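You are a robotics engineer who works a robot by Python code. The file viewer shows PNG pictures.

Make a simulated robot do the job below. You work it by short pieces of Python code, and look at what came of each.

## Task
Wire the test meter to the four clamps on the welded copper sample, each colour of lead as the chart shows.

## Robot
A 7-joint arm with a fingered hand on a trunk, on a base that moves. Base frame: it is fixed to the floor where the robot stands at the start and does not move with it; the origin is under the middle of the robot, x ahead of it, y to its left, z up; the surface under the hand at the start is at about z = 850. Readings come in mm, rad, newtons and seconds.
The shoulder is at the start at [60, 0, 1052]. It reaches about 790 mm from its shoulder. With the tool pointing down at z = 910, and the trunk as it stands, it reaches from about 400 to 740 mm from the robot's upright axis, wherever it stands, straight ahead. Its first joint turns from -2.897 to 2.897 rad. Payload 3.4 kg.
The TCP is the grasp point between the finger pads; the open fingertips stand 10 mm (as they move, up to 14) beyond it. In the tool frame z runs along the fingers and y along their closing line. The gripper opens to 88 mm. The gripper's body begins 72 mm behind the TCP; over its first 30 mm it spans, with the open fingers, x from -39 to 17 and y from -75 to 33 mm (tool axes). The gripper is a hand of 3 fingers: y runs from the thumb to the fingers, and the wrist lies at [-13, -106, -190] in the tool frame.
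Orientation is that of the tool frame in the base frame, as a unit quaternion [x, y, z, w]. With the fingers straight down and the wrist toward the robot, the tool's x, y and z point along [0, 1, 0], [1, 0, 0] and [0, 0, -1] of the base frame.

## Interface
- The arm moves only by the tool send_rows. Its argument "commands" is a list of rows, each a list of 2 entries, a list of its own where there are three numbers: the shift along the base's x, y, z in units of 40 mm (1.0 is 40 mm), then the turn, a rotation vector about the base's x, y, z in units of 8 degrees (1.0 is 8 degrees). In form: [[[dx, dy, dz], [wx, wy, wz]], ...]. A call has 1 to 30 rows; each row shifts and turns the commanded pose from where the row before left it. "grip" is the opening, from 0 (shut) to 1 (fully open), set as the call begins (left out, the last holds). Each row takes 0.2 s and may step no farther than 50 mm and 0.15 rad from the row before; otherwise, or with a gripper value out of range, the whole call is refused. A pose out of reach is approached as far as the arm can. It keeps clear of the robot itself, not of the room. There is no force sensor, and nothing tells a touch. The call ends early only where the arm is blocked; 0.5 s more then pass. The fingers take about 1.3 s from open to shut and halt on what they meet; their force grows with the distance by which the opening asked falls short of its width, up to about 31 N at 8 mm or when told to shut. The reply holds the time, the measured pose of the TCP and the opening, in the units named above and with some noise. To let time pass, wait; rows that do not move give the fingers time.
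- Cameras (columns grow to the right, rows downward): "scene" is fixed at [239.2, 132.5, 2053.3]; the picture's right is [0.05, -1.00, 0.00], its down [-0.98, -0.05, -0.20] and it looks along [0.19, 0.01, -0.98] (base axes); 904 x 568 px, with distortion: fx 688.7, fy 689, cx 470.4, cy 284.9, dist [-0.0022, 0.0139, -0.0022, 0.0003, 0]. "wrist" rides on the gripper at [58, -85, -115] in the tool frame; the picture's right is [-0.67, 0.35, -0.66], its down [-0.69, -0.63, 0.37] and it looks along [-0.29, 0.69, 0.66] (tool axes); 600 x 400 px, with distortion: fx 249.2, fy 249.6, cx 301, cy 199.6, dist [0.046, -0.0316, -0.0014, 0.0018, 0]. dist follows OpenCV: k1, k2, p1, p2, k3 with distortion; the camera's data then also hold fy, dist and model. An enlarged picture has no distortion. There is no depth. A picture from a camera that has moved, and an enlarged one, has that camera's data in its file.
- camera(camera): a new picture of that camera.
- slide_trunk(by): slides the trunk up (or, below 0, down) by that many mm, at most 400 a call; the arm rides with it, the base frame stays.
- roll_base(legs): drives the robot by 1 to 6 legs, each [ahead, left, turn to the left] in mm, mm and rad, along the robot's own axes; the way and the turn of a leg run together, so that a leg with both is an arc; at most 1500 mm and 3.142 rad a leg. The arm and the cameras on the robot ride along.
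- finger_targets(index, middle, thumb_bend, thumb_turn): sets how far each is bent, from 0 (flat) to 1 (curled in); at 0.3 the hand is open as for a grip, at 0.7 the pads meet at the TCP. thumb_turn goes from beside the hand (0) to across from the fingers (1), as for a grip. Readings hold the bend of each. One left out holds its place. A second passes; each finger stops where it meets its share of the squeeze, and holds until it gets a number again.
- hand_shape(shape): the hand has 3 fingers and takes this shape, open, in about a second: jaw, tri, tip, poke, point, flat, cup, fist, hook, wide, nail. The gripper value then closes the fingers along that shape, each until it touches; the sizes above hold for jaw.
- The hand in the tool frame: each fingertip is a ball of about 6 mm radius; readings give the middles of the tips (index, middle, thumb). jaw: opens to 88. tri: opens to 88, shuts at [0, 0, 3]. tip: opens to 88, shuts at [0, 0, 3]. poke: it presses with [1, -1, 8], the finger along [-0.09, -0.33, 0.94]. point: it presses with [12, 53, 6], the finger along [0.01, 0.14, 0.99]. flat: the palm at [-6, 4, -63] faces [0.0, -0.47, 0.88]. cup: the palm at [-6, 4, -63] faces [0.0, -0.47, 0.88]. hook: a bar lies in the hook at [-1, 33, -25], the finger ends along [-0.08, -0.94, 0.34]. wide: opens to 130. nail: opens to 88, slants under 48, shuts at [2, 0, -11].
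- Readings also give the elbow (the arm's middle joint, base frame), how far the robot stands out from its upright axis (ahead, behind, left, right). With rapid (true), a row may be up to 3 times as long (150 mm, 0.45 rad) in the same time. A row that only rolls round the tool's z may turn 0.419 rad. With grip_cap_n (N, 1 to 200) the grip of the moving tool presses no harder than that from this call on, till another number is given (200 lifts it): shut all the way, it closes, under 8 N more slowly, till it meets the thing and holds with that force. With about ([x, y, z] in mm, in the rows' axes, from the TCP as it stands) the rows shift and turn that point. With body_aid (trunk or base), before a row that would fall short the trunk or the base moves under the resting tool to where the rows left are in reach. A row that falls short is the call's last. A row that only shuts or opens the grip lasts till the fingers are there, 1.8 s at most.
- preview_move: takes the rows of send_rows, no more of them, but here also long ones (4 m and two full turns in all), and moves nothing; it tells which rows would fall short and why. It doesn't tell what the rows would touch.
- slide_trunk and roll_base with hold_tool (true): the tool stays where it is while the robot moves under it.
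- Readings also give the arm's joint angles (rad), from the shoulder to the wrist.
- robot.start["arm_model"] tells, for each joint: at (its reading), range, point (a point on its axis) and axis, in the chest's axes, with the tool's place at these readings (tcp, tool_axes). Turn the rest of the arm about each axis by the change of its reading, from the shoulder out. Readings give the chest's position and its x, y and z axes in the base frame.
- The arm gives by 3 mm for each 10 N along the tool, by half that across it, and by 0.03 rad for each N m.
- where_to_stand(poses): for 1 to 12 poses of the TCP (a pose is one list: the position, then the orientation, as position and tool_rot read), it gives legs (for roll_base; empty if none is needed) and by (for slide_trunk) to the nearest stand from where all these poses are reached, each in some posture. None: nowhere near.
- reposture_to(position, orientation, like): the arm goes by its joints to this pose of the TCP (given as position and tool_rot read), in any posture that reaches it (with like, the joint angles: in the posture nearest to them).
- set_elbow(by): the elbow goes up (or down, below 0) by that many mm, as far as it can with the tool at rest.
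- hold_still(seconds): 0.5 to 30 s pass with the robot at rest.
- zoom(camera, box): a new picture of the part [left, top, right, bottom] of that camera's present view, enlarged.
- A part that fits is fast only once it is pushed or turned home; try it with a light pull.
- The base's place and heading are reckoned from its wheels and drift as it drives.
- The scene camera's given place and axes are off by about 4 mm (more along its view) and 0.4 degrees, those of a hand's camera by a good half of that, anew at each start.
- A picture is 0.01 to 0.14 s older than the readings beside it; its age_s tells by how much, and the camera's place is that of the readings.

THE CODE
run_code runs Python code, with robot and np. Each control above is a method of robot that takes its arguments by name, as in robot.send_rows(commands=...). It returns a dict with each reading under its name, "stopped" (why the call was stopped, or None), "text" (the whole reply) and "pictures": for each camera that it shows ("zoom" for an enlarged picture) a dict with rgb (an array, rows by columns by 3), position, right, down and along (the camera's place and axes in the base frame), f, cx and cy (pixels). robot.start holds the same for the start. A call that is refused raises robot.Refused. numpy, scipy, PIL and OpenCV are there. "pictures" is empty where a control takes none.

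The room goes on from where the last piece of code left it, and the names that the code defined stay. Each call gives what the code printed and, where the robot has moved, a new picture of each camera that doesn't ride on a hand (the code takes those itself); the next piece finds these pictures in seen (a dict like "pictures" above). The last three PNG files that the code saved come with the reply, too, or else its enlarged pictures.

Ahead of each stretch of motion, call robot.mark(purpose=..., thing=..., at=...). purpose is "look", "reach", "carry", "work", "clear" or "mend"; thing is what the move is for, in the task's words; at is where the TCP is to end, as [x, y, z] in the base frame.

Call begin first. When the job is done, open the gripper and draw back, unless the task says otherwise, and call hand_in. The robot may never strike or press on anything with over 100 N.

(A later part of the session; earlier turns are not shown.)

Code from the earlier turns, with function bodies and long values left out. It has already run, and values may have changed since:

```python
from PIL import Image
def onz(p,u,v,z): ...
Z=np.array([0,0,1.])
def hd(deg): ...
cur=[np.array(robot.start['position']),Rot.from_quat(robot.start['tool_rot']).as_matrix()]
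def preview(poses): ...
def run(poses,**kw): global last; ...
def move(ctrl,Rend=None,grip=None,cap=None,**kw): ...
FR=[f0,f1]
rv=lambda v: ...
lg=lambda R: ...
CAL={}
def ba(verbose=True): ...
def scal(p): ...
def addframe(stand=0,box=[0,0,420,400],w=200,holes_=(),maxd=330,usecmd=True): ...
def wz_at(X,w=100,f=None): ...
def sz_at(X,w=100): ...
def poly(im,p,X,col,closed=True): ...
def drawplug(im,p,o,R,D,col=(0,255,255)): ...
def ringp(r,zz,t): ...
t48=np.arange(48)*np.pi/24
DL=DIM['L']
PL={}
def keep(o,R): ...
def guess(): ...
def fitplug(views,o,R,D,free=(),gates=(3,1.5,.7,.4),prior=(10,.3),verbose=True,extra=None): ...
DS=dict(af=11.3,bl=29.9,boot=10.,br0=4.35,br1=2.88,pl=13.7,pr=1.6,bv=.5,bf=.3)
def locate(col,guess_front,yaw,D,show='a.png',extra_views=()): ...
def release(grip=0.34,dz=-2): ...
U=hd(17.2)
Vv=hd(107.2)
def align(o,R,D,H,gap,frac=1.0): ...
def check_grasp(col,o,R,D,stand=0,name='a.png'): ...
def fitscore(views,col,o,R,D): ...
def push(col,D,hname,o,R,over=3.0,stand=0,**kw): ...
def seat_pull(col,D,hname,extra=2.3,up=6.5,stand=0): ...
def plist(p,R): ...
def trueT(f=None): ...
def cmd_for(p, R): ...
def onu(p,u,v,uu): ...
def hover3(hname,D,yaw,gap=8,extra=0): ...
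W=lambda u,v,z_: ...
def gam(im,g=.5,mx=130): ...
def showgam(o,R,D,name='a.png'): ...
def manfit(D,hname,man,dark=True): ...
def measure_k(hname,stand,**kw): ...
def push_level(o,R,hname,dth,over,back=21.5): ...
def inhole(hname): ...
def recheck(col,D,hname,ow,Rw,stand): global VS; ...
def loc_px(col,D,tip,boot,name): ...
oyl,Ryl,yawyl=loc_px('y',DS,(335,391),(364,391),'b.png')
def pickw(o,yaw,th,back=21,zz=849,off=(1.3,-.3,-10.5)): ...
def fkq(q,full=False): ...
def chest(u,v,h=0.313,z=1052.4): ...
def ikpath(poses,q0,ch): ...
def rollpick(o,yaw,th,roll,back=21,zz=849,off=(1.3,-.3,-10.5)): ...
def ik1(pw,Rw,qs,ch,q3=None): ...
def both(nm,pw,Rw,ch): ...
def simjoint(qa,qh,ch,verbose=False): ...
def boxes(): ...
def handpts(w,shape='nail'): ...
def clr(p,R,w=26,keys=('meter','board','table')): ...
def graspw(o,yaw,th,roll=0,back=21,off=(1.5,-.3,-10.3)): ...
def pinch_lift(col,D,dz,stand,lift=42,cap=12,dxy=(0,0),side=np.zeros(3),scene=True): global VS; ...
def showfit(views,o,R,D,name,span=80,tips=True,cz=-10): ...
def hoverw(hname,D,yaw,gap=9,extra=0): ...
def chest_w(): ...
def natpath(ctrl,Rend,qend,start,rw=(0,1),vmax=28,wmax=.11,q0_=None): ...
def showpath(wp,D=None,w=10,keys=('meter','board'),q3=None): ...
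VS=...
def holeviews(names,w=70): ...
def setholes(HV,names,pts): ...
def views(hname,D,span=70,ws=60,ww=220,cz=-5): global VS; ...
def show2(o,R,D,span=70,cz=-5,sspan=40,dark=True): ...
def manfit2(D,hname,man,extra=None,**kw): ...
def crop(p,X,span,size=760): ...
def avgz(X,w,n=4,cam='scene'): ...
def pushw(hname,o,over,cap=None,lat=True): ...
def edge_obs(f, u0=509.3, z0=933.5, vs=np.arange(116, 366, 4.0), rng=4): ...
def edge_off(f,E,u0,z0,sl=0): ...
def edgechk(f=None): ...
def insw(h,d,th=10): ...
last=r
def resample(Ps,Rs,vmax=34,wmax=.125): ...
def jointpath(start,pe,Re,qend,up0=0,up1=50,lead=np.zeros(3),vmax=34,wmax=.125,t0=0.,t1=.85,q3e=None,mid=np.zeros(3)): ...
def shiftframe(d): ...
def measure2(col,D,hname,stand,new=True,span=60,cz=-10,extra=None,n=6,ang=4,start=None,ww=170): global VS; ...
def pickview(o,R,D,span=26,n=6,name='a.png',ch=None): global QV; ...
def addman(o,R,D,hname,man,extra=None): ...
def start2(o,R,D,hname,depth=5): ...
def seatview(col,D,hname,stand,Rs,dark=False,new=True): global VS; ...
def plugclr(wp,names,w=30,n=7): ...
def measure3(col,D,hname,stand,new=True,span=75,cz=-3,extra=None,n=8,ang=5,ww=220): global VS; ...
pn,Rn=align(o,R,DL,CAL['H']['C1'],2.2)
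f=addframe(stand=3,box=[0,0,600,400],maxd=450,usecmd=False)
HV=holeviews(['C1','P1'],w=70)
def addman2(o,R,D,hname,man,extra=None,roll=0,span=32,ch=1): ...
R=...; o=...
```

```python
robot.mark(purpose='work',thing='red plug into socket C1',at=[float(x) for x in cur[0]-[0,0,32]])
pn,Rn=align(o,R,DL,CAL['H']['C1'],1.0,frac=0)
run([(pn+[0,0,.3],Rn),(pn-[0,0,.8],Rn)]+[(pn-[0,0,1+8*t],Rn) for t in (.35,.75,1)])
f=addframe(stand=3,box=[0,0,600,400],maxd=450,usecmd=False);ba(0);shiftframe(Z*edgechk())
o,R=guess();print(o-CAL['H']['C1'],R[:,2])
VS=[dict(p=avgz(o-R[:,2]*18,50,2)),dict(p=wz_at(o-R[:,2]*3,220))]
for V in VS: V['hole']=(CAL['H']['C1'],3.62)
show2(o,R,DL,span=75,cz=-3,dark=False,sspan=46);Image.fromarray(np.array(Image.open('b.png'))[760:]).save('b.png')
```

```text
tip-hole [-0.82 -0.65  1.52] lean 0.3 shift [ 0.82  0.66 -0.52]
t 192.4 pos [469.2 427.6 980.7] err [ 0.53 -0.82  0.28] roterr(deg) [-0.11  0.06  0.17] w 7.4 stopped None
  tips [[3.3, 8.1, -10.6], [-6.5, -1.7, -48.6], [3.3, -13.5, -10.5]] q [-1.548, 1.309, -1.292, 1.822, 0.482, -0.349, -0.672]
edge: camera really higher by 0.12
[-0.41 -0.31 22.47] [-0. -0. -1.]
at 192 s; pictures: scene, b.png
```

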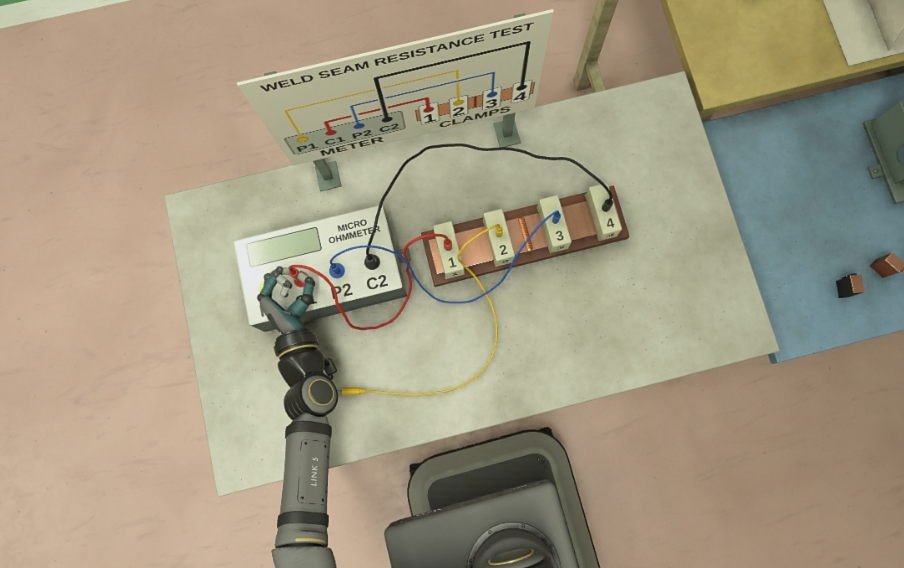

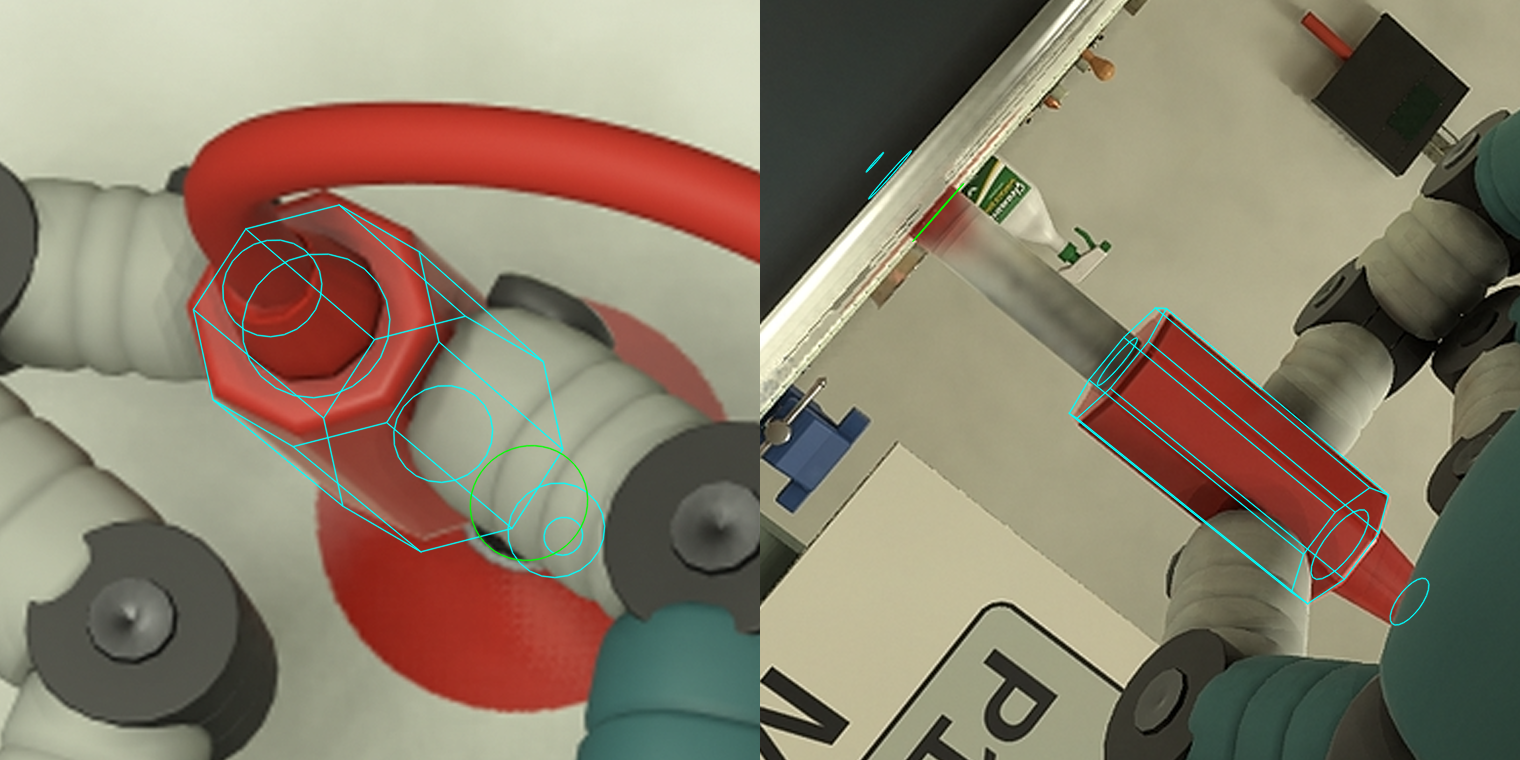

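```python
Rseat=R.copy();o=o+[0,0,.4]
pushw('C1',o,9,cap=18,lat=False)
o,R=seatview('r',DL,'C1',3,Rseat)
```

```text
t 194.6 pos [469.7 429.3 955. ] err [1.03 0.88 6.85] roterr(deg) [ 0.18 -0.15  0.15] w 7.8 stopped None
  tips [[3.3, 8.1, -10.6], [-6.5, -1.7, -48.6], [1.8, -12.6, -12.0]] q [-1.536, 1.401, -1.267, 1.796, 0.559, -0.363, -0.654]
edge: camera really higher by -0.28
if rigid [-0.23  1.3  -3.95]
score 73 front-hole [-0.49  1.16 -0.7 ] axis [ 0.01 -0.01 -1.  ] in tool [20.75 -1.96 -8.61]
at 195 s; pictures: scene, b.png
```

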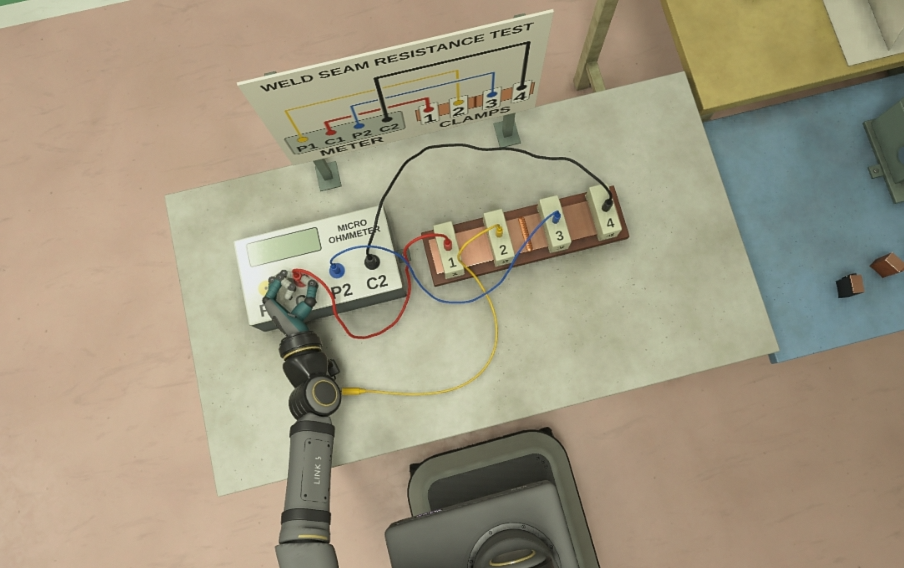

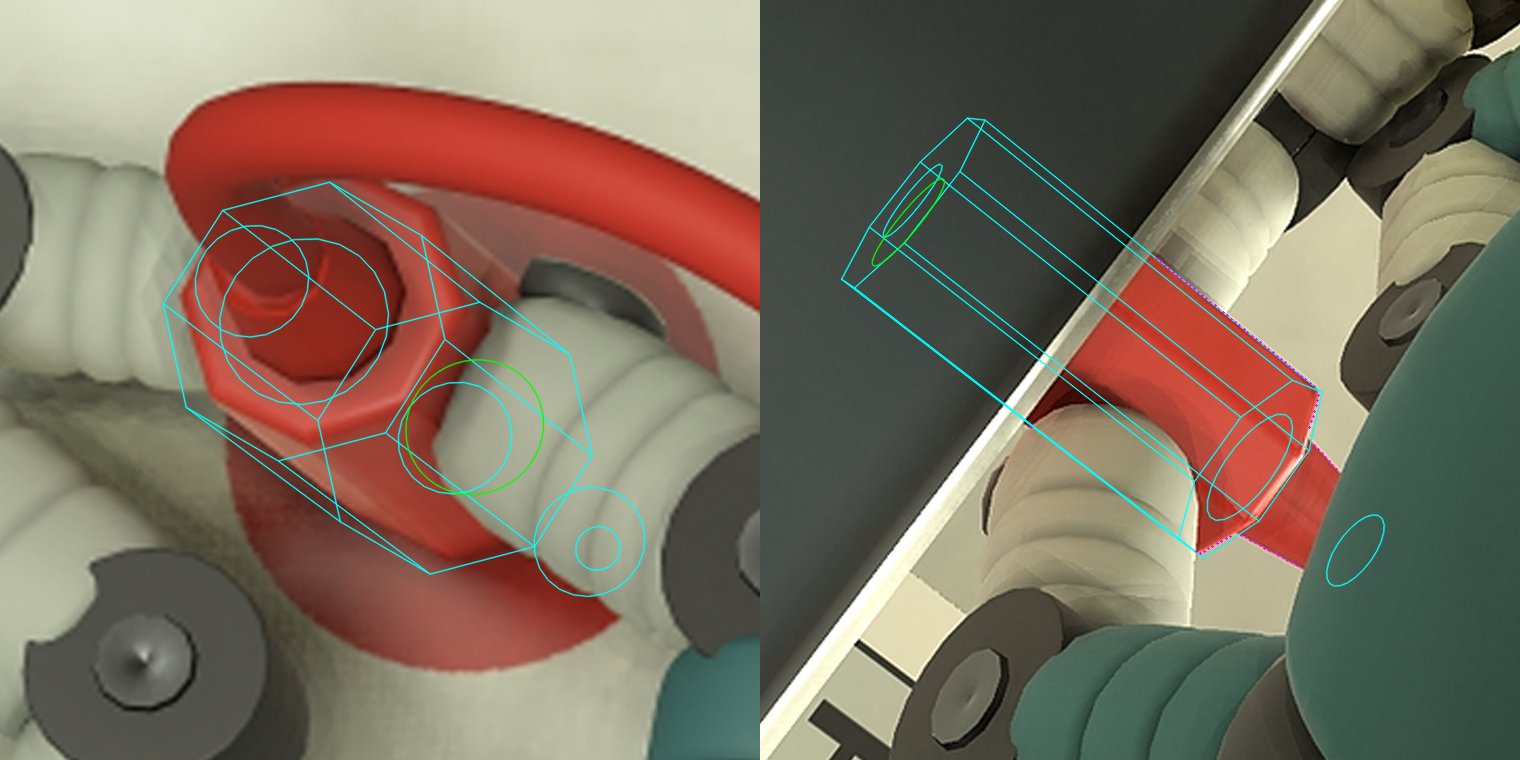

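```python
p0=cur[0].copy();Rseat=R.copy()
run([(p0+[0,0,d],cur[1]) for d in (3,8.4,10.7)])
o,R=seatview('r',DL,'C1',3,Rseat)
```

```text
t 195.5 pos [471.4 428.2 957.3] err [ 2.73 -0.22 -1.55] roterr(deg) [-0.28  0.08  0.02] w 7.9 stopped None
  tips [[3.3, 8.1, -10.6], [-6.5, -1.7, -48.6], [2.9, -12.5, -12.0]] q [-1.539, 1.379, -1.269, 1.806, 0.534, -0.361, -0.658]
edge: camera really higher by -0.01
if rigid [ 0.85 -0.12  2.48]
score 92 front-hole [ 0.11 -0.15 -0.76] axis [ 0.   -0.01 -1.  ] in tool [24.06 -2.14 -8.92]
at 195 s; pictures: scene, b.png
```

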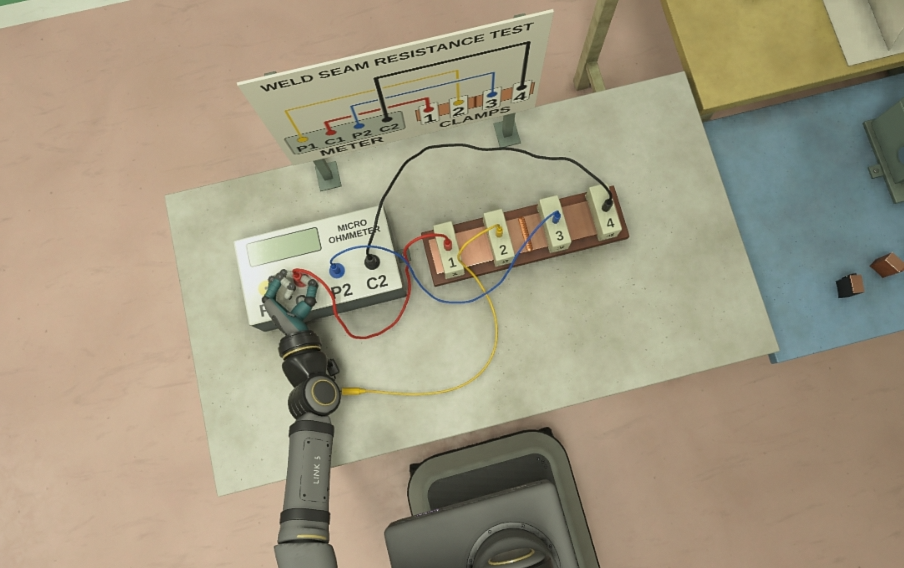

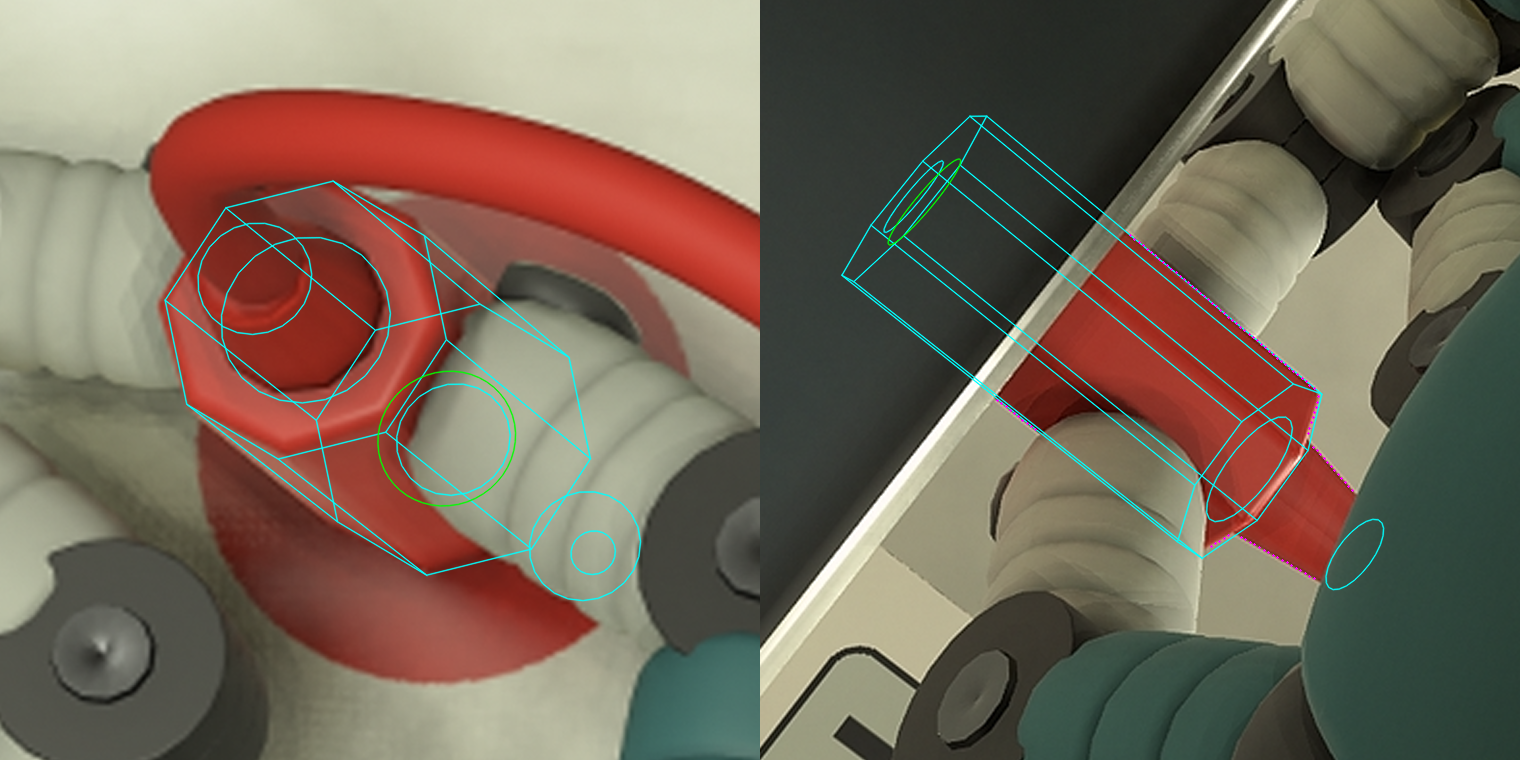

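```python
print(oyl,yawyl)
oyl,Ryl,yawyl=locate('y',oyl,yawyl,DS,show='a.png');LASTS=sz_at(oyl-10*hd(yawyl),100);print(oyl,yawyl,last['elbow'])
pg,Rg=graspw(oyl,yawyl,10,0,back=21,off=(1.8,-1,-10.5))
pw0,Rw0=trueT();zt=Rw0[:,2].copy();zt[2]=0;zt/=np.linalg.norm(zt)
pw1=pw0.copy()
wp=jointpath((pw1,Rw0),pg+[0,0,4.5],Rg,[-1.6,0.6,-1.0,2.35,1.2,-0.1,-0.2],up0=16,lead=-zt*30,up1=44,mid=W(-12,14,24),t0=.1,t1=.88,vmax=34,wmax=.125)
showpath(wp,None,30,keys=('meter','table'))
plugclr(wp,['C1'])
path=[cmd_for(p_,R_) for p_,R_ in wp];r=preview([(cur[0]-[0,0,1.5],cur[1])]+path)
```

```text
[282.57 358.53 856.07] 93.83070167241034
o [282.13 358.47 856.18] axis [-0.066, 0.998, 0.003] tip [281.22 372.14 856.22] sd [0.04 0.07 0.32] [(268, 0.04)] {}
o [282.13 358.48 856.18] axis [-0.066, 0.998, 0.003] tip [281.22 372.15 856.22] sd [0.04 0.07 0.32] [(268, 0.03)] {}
[282.13 358.48 856.18] 93.8022852596265 [-29.4, 311.4, 1092.3]
[-1.54  1.38 -1.27  1.8   0.54 -0.36 -0.66] [-1.58  0.51 -1.    2.35  0.96 -0.03  0.1 ] 0.0 0.0
[568.0, 273.0, 962.0] tip z 962 ax [-0.0, 0.0, -1.0] meter 16 table 52 [-1.6, 1.3, -1.3, 1.8, 0.6, -0.4, -0.7] 0
[554.0, 282.0, 974.0] tip z 974 ax [-0.0, 0.1, -1.0] meter 32 table 66 [-1.6, 1.2, -1.3, 1.9, 0.6, -0.4, -0.7] 0
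[544.0, 281.0, 981.0] tip z 981 ax [-0.1, 0.2, -1.0] meter 37 table 78 [-1.6, 1.1, -1.2, 1.9, 0.6, -0.4, -0.7] 0
[538.0, 276.0, 984.0] tip z 984 ax [-0.1, 0.3, -0.9] meter 39 table 88 [-1.6, 1.0, -1.2, 1.9, 0.6, -0.4, -0.7] 0
[532.0, 271.0, 985.0] tip z 985 ax [-0.1, 0.4, -0.9] meter 40 table 97 [-1.6, 0.9, -1.2, 2.0, 0.7, -0.4, -0.7] 0
[526.0, 265.0, 985.0] tip z 985 ax [-0.1, 0.5, -0.8] meter 41 table 105 [-1.6, 0.9, -1.2, 2.0, 0.7, -0.3, -0.7] 0
[520.0, 260.0, 984.0] tip z 984 ax [-0.1, 0.6, -0.8] meter 42 table 114 [-1.6, 0.8, -1.1, 2.0, 0.7, -0.3, -0.7] 0
[514.0, 255.0, 982.0] tip z 982 ax [-0.1, 0.7, -0.7] meter 43 table 120 [-1.6, 0.7, -1.1, 2.0, 0.8, -0.3, -0.7] 0
[508.0, 250.0, 979.0] tip z 979 ax [-0.1, 0.8, -0.6] meter 44 table 117 [-1.5, 0.6, -1.1, 2.1, 0.8, -0.3, -0.7] 0
[501.0, 245.0, 976.0] tip z 976 ax [-0.1, 0.8, -0.5] meter 46 table 115 [-1.5, 0.5, -1.0, 2.1, 0.9, -0.3, -0.7] 0
[493.0, 241.0, 972.0] tip z 972 ax [-0.1, 0.9, -0.4] meter 49 table 112 [-1.5, 0.4, -1.0, 2.1, 0.9, -0.3, -0.7] 0
[485.0, 238.0, 968.0] tip z 968 ax [-0.1, 0.9, -0.3] meter 46 table 108 [-1.4, 0.4, -1.0, 2.2, 0.9, -0.3, -0.6] 0
[475.0, 235.0, 963.0] tip z 963 ax [-0.1, 1.0, -0.2] meter 43 table 105 [-1.4, 0.3, -0.9, 2.2, 1.0, -0.3, -0.6] 0
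[465.0, 233.0, 957.0] tip z 957 ax [-0.0, 1.0, -0.1] meter 41 table 101 [-1.3, 0.3, -0.9, 2.2, 1.0, -0.3, -0.6] 0
[454.0, 232.0, 951.0] tip z 951 ax [0.0, 1.0, -0.0] meter 40 table 97 [-1.3, 0.2, -0.8, 2.2, 1.0, -0.2, -0.5] 0
[442.0, 232.0, 945.0] tip z 945 ax [0.1, 1.0, 0.1] meter 41 table 93 [-1.2, 0.2, -0.8, 2.3, 1.0, -0.2, -0.5] 0
[428.0, 232.0, 938.0] tip z 938 ax [0.1, 1.0, 0.2] meter 45 table 88 [-1.2, 0.1, -0.7, 2.3, 1.1, -0.2, -0.4] 0
[413.0, 234.0, 931.0] tip z 931 ax [0.2, 1.0, 0.2] meter 49 table 84 [-1.2, 0.1, -0.7, 2.4, 1.1, -0.2, -0.3] 0
[396.0, 237.0, 922.0] tip z 922 ax [0.3, 0.9, 0.3] meter 59 table 76 [-1.1, 0.1, -0.7, 2.4, 1.1, -0.1, -0.3] 0
[377.0, 241.0, 909.0] tip z 909 ax [0.3, 0.9, 0.3] meter 77 table 61 [-1.1, 0.1, -0.7, 2.4, 1.2, -0.1, -0.3] 0
[370.0, 241.0, 885.0] tip z 885 ax [0.3, 0.9, 0.3] meter 83 table 38 [-1.2, 0.2, -0.6, 2.4, 1.4, -0.1, -0.4] 0
[371.0, 239.0, 868.0] tip z 868 ax [0.3, 0.9, 0.2] meter 81 table 22 [-1.2, 0.3, -0.6, 2.4, 1.4, -0.2, -0.4] 0
[372.0, 238.0, 856.0] tip z 856 ax [0.3, 1.0, 0.1] meter 81 table 10 [-1.2, 0.3, -0.6, 2.4, 1.4, -0.2, -0.5] 0
[372.0, 238.0, 850.0] tip z 850 ax [0.2, 1.0, 0.1] meter 81 table 5 [-1.2, 0.3, -0.6, 2.4, 1.4, -0.2, -0.5] 0
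['8.7 thb0.0'] | ['20.1 thb0.0'] | ['24.5 idx0.0'] | ['23.2 idx0.0'] | ['22.4 idx0.0'] | ['21.8 idx0.8'] | ['21.0 idx1.0'] | 
every row is in reach
fingertips at the last pose, as now bent (base frame): [[291.0, 341.0, 863.0], [282.0, 323.0, 900.0], [270.0, 339.0, 865.0]]
at 195 s; pictures: scene, a.png
```

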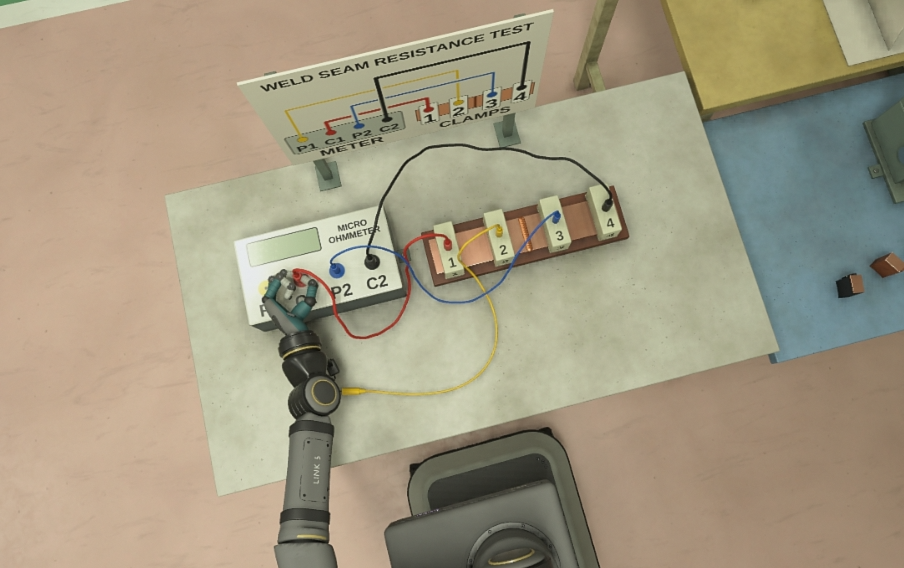

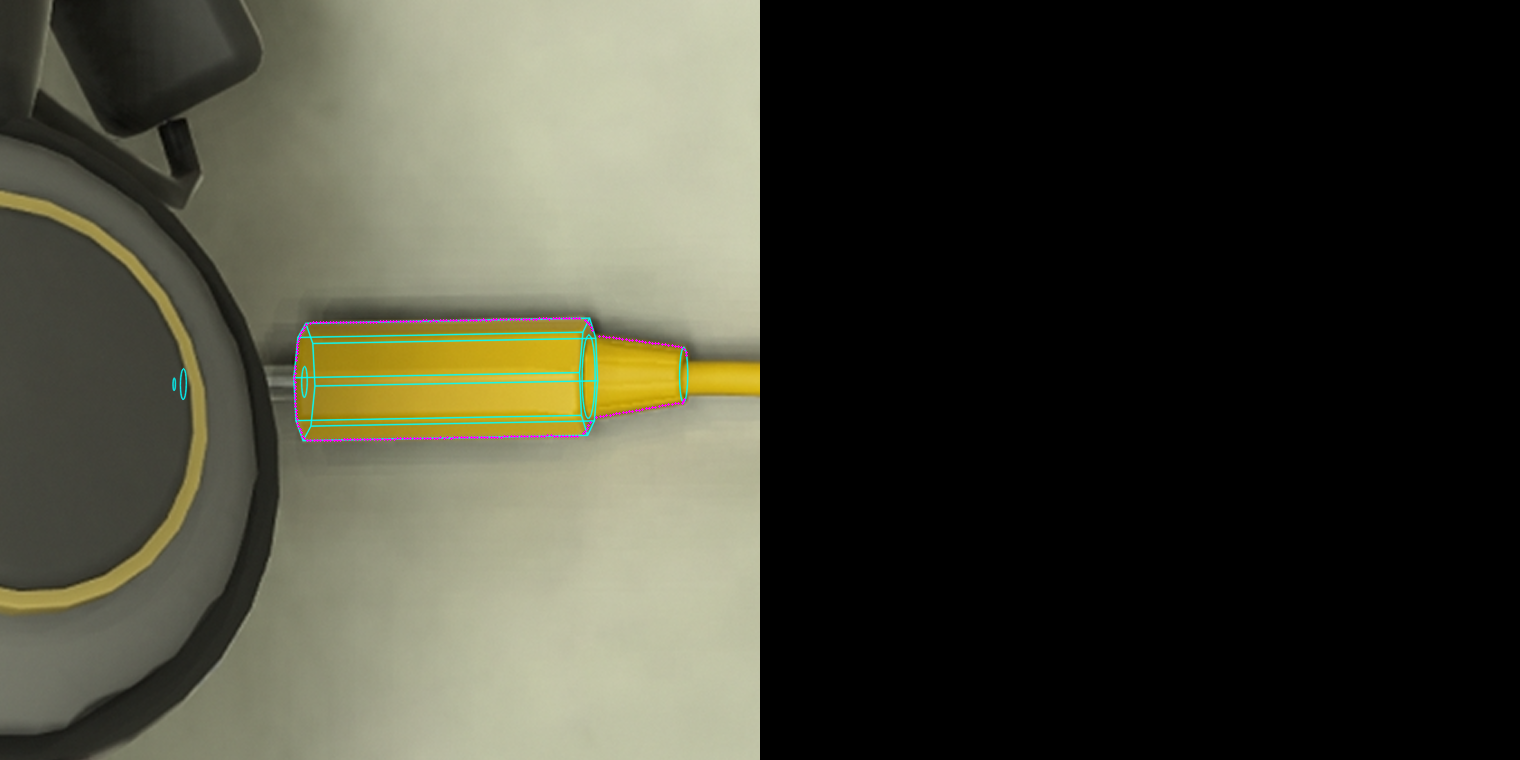

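```python
Sx=scal(seen['scene'])
def cordpts(L):
    P=np.array([onz(Sx,*a) for a in L]);t=np.linspace(0,len(P)-1,60);return np.array([np.interp(t,np.arange(len(P)),P[:,k]) for k in range(3)]).T
RC=cordpts([(296,272,985),(303,271,1008),(316,278,1008),(330,292,975),(336,315,910),(348,333,865),(365,337,852),(390,327,852),(406,300,870)])
print(np.round(np.c_[RC@U,RC@Vv,RC[:,2]][::7]))
def cordclr(wp,C,w=30):
    out=[]
    for p_,R_ in wp:
        Hh,nm=handpts(w);X=p_+Hh[:,:3]@R_.T;d=np.linalg.norm(X[:,None]-C[None],axis=2).min(1)-Hh[:,3]-2.5;out.append('%.0f'%d.min())
    print(' '.join(out))
wp=jointpath((pw1,Rw0),pg+[0,0,4.5],Rg,[-1.6,0.6,-1.0,2.35,1.2,-0.1,-0.2],up0=14,lead=-zt*36,up1=44,mid=W(-26,42,10),t0=.1,t1=.88,vmax=34,wmax=.125)
cordclr(wp,RC);showpath(wp,None,30,keys=('meter','table'))
path=[cmd_for(p_,R_) for p_,R_ in wp];r=preview([(cur[0]-[0,0,1.5],cur[1])]+path)
```

```text
[[ 565.  268.  985.]
 [ 558.  254. 1007.]
 [ 544.  237. 1008.]
 [ 526.  226.  980.]
 [ 502.  231.  923.]
 [ 477.  228.  876.]
 [ 462.  209.  856.]
 [ 462.  171.  852.]
 [ 486.  131.  863.]]
[-1.54  1.38 -1.27  1.8   0.54 -0.36 -0.66] [-1.58  0.51 -1.    2.35  0.96 -0.03  0.1 ] 0.0 0.0
18 27 38 41 44 46 49 53 55 55 52 50 48 49 51 52 53 57 62 65 59 47 42 41
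[568.0, 273.0, 961.0] tip z 961 ax [-0.0, 0.0, -1.0] meter 14 table 51 [-1.6, 1.3, -1.3, 1.8, 0.6, -0.4, -0.7] 0
[551.0, 287.0, 968.0] tip z 968 ax [-0.0, 0.1, -1.0] meter 25 table 60 [-1.6, 1.3, -1.3, 1.9, 0.6, -0.4, -0.7] 0
[535.0, 294.0, 974.0] tip z 974 ax [-0.1, 0.2, -1.0] meter 31 table 71 [-1.7, 1.2, -1.2, 1.9, 0.6, -0.4, -0.7] 0
[526.0, 293.0, 975.0] tip z 975 ax [-0.1, 0.3, -1.0] meter 33 table 78 [-1.7, 1.1, -1.2, 2.0, 0.6, -0.4, -0.7] 0
[518.0, 291.0, 975.0] tip z 975 ax [-0.1, 0.4, -0.9] meter 34 table 86 [-1.7, 1.0, -1.2, 2.0, 0.7, -0.4, -0.7] 0
[511.0, 287.0, 973.0] tip z 973 ax [-0.2, 0.5, -0.9] meter 36 table 93 [-1.7, 0.9, -1.2, 2.0, 0.7, -0.4, -0.7] 0
[504.0, 283.0, 971.0] tip z 971 ax [-0.2, 0.6, -0.8] meter 38 table 101 [-1.7, 0.8, -1.1, 2.0, 0.7, -0.3, -0.7] 0
[497.0, 280.0, 968.0] tip z 968 ax [-0.2, 0.7, -0.7] meter 41 table 107 [-1.6, 0.7, -1.1, 2.1, 0.8, -0.3, -0.7] 0
[489.0, 276.0, 965.0] tip z 965 ax [-0.2, 0.7, -0.6] meter 40 table 104 [-1.6, 0.6, -1.1, 2.1, 0.8, -0.3, -0.7] 0
[482.0, 273.0, 961.0] tip z 961 ax [-0.2, 0.8, -0.6] meter 39 table 100 [-1.6, 0.6, -1.0, 2.1, 0.9, -0.3, -0.7] 0
[474.0, 269.0, 956.0] tip z 956 ax [-0.2, 0.9, -0.5] meter 38 table 96 [-1.6, 0.5, -1.0, 2.1, 0.9, -0.3, -0.7] 0
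[465.0, 267.0, 951.0] tip z 951 ax [-0.2, 0.9, -0.4] meter 38 table 93 [-1.5, 0.4, -1.0, 2.2, 0.9, -0.3, -0.7] 0
[456.0, 264.0, 946.0] tip z 946 ax [-0.1, 1.0, -0.3] meter 38 table 89 [-1.5, 0.4, -0.9, 2.2, 1.0, -0.3, -0.6] 0
[446.0, 262.0, 941.0] tip z 941 ax [-0.1, 1.0, -0.2] meter 39 table 85 [-1.4, 0.3, -0.9, 2.2, 1.0, -0.3, -0.6] 0
[435.0, 261.0, 935.0] tip z 935 ax [-0.1, 1.0, -0.1] meter 43 table 81 [-1.4, 0.3, -0.8, 2.2, 1.1, -0.3, -0.6] 0
[423.0, 260.0, 929.0] tip z 929 ax [-0.0, 1.0, 0.0] meter 46 table 77 [-1.3, 0.2, -0.8, 2.3, 1.1, -0.2, -0.5] 0
[411.0, 259.0, 923.0] tip z 923 ax [0.0, 1.0, 0.1] meter 50 table 74 [-1.3, 0.2, -0.7, 2.3, 1.1, -0.2, -0.5] 0
[399.0, 259.0, 918.0] tip z 918 ax [0.1, 1.0, 0.2] meter 58 table 70 [-1.3, 0.2, -0.7, 2.3, 1.2, -0.2, -0.4] 0
[386.0, 258.0, 912.0] tip z 912 ax [0.2, 1.0, 0.2] meter 68 table 67 [-1.2, 0.1, -0.7, 2.4, 1.2, -0.1, -0.4] 0
[372.0, 256.0, 904.0] tip z 904 ax [0.3, 0.9, 0.3] meter 80 table 57 [-1.2, 0.1, -0.7, 2.4, 1.3, -0.1, -0.3] 0
[367.0, 246.0, 885.0] tip z 885 ax [0.3, 0.9, 0.3] meter 86 table 38 [-1.2, 0.2, -0.7, 2.4, 1.4, -0.1, -0.4] 0
[371.0, 240.0, 868.0] tip z 868 ax [0.3, 0.9, 0.2] meter 82 table 21 [-1.2, 0.3, -0.6, 2.4, 1.4, -0.2, -0.4] 0
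[372.0, 239.0, 855.0] tip z 855 ax [0.3, 1.0, 0.1] meter 81 table 10 [-1.2, 0.3, -0.6, 2.4, 1.4, -0.2, -0.5] 0
[372.0, 238.0, 850.0] tip z 850 ax [0.2, 1.0, 0.1] meter 81 table 5 [-1.2, 0.3, -0.6, 2.4, 1.4, -0.2, -0.5] 0
every row is in reach
fingertips at the last pose, as now bent (base frame): [[291.0, 341.0, 863.0], [282.0, 323.0, 899.0], [270.0, 339.0, 865.0]]
at 195 s; pictures: scene
```

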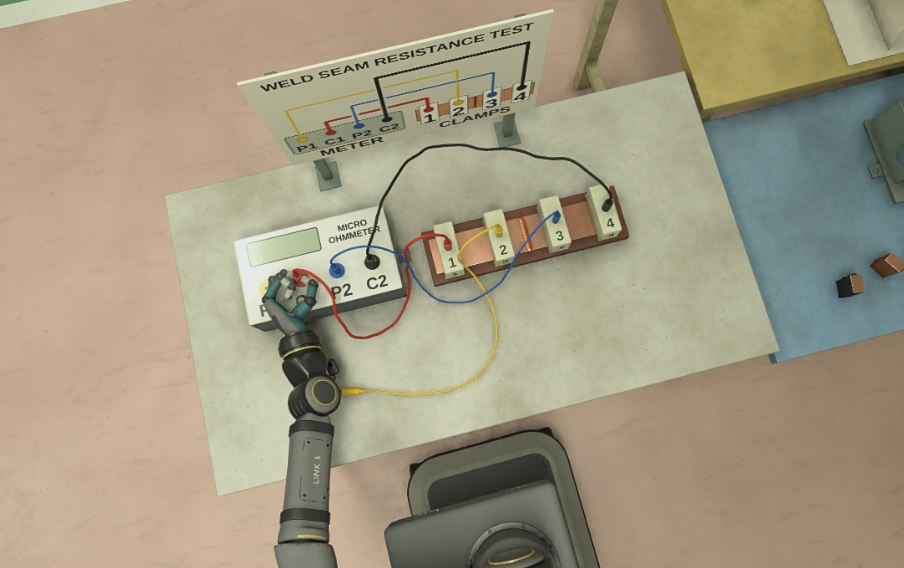

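```python
def cmd_from(f,p,R):
    sp_,sR_=CAL['stand'][f['stand']]
    return sR_.T@(p-sp_)-(f['T'][0]-f['cmd'][0]),(f['T'][1]@f['cmd'][1].T).T@sR_.T@R
path=[cmd_from(FR[-3],p_,R_) for p_,R_ in wp];print(path[0][0]-cur[0])
robot.mark(purpose='clear',thing='red plug in socket C1',at=[float(x) for x in cur[0]])
release(0.31,-1.6)
robot.mark(purpose='reach',thing='yellow lead, free plug',at=[float(x) for x in pg])
run(path,grip=0.31)
o,R=check_grasp('y',oyl,Ryl,DS,3)
pT,RT=trueT();print(pT,pg,np.degrees(lg(RT@Rg.T)))
```

```text
[-8.28  3.42  2.35]
t 196.6 pos [470.6 428.6 959.1] err [1.93 0.18 1.85] roterr(deg) [-0.2   0.07  0.1 ] w 29.4 stopped None
  tips [[1.2, 20.3, -10.8], [-6.9, -1.8, -43.7], [1.2, -22.3, -11.3]] q [-1.538, 1.382, -1.271, 1.803, 0.538, -0.361, -0.66]
t 202.0 pos [286.  339.  850.7] err [ 2.24 -1.05  0.04] roterr(deg) [ 0.06 -0.2  -0.05] w 28.3 stopped None
  tips [[2.3, 19.9, -10.2], [-6.7, -2.9, -40.1], [1.0, -20.9, -11.2]] q [-1.581, 0.515, -0.998, 2.353, 0.958, -0.033, 0.106]
scene [ 0.18  0.11 -1.19  2.76 -1.71 -5.09] tz 849.29+-0.15 zc 911.68 zm 934.58+-0.19 mount [ 0.31  1.35  1.24 -0.03  0.6   0.47] sd [0.14 0.24 0.15 0.54 0.47 0.5 ] nom [-0.21  0.23  1.12  0.82  2.56 -0.52] stands [ 0.44  1.44 -5.83 -0.19 -1.55 -3.87 -0.39 -0.71 -3.21]
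 true-cmd [ 1.72 -0.79  0.4 ] [ 0.13 -0.3  -0.12] true-meas [-0.51  0.26  0.36] [ 0.07 -0.1  -0.07] true-pic [ 1.01 -0.23  0.78] [ 0.08  0.09 -0.03] med 0.07 77 {}
o [282.14 358.58 855.55] axis [-0.066, 0.998, 0.001] tip [281.24 372.25 855.57] sd [0.05 0.02 0.11] [(264, 0.03), (222, 0.07)] {}
tip: back 20.8 side 22.6 above table 12.3
tip: back 34.8 side -0.2 above table 40.0
tip: back 22.0 side -18.2 above table 12.8
plug above table 6.256628983821884 in tool [21.62 -2.75 -0.68] [ 0.98 -0.01  0.18]
[286.19 337.63 851.06] [284.51 337.64 845.53] [ 0.22 -0.34 -0.34]
at 202 s; pictures: scene, a.png
```

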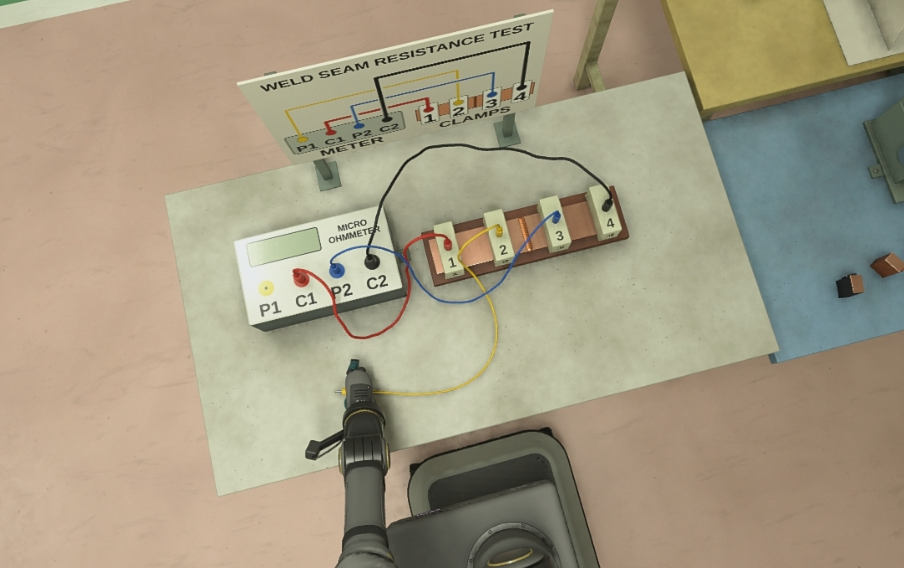

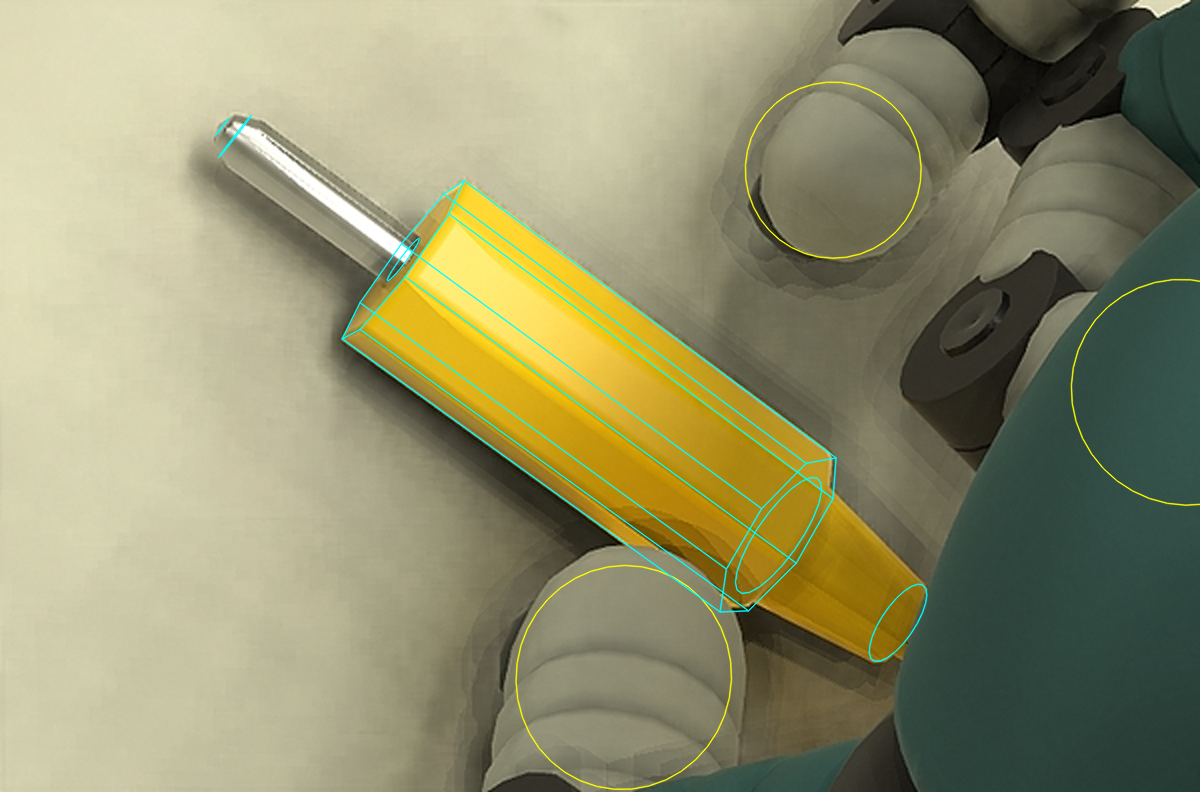

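```python
robot.mark(purpose='carry',thing='yellow lead, free plug, to socket P1',at=[float(x) for x in CAL['H']['P1']+[0,0,45]])
o,R=pinch_lift('y',DS,-6.3,3,lift=42,cap=12,dxy=(-1.2,0.3))
```

```text
t 203.8 pos [282.5 340.3 845.3] err [-0.06 -0.05  0.94] roterr(deg) [ 0.07 -0.36 -0.06] w 7.3 stopped None
  tips [[2.8, 7.7, -9.9], [-7.5, -3.4, -46.2], [1.9, -13.9, -12.3]] q [-1.539, 0.515, -0.942, 2.353, 0.953, -0.061, 0.115]
t 205.9 pos [284.3 338.1 886.8] err [ 1.74 -2.25  0.44] roterr(deg) [ 0.07 -0.36 -0.06] w 5.7 stopped None
  tips [[8.1, 6.1, -11.1], [-7.2, -2.0, -48.7], [3.9, -12.0, -12.0]] q [-1.871, 0.586, -1.333, 2.354, 0.941, 0.152, 0.148]
scene [ 0.14  0.16 -1.08  2.74 -1.7  -5.07] tz 849.28+-0.15 zc 911.67 zm 934.58+-0.19 mount [ 0.31  1.31  1.23 -0.01  0.58  0.45] sd [0.14 0.24 0.14 0.53 0.47 0.5 ] nom [-0.2   0.24  1.13  0.8   2.58 -0.55] stands [ 0.46  1.43 -5.82 -0.21 -1.48 -3.88 -0.57 -0.52 -3.42]
 true-cmd [ 1.87 -1.19  0.32] [ 0.03 -0.34 -0.09] true-meas [ 0.14  1.06 -0.12] [-0.04  0.02 -0.02] true-pic [-1.3  -0.35  0.52] [-0.08  0.1  -0.07] med 0.06 172 {}
scores [221, 220, 220, 219, 187, 160] tip spread [0.0, 0.0, 0.0, 0.7, 0.5]
o [278.54 359.2  899.4 ] axis [-0.189, 0.979, 0.081] tip [275.95 372.6  900.51] sd [0.08 0.03 0.14] [(75, 0.04), (173, 0.07)] {}
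in tool [23.77 -5.08 -8.73] [0.987, -0.128, 0.093] above table 50.12686218169415
   tip along -17.1 off [ 1.24  8.98 -0.78]   tip along -19.0 off [-1.08 -9.37 -1.51]
at 206 s; pictures: scene, b.png
```

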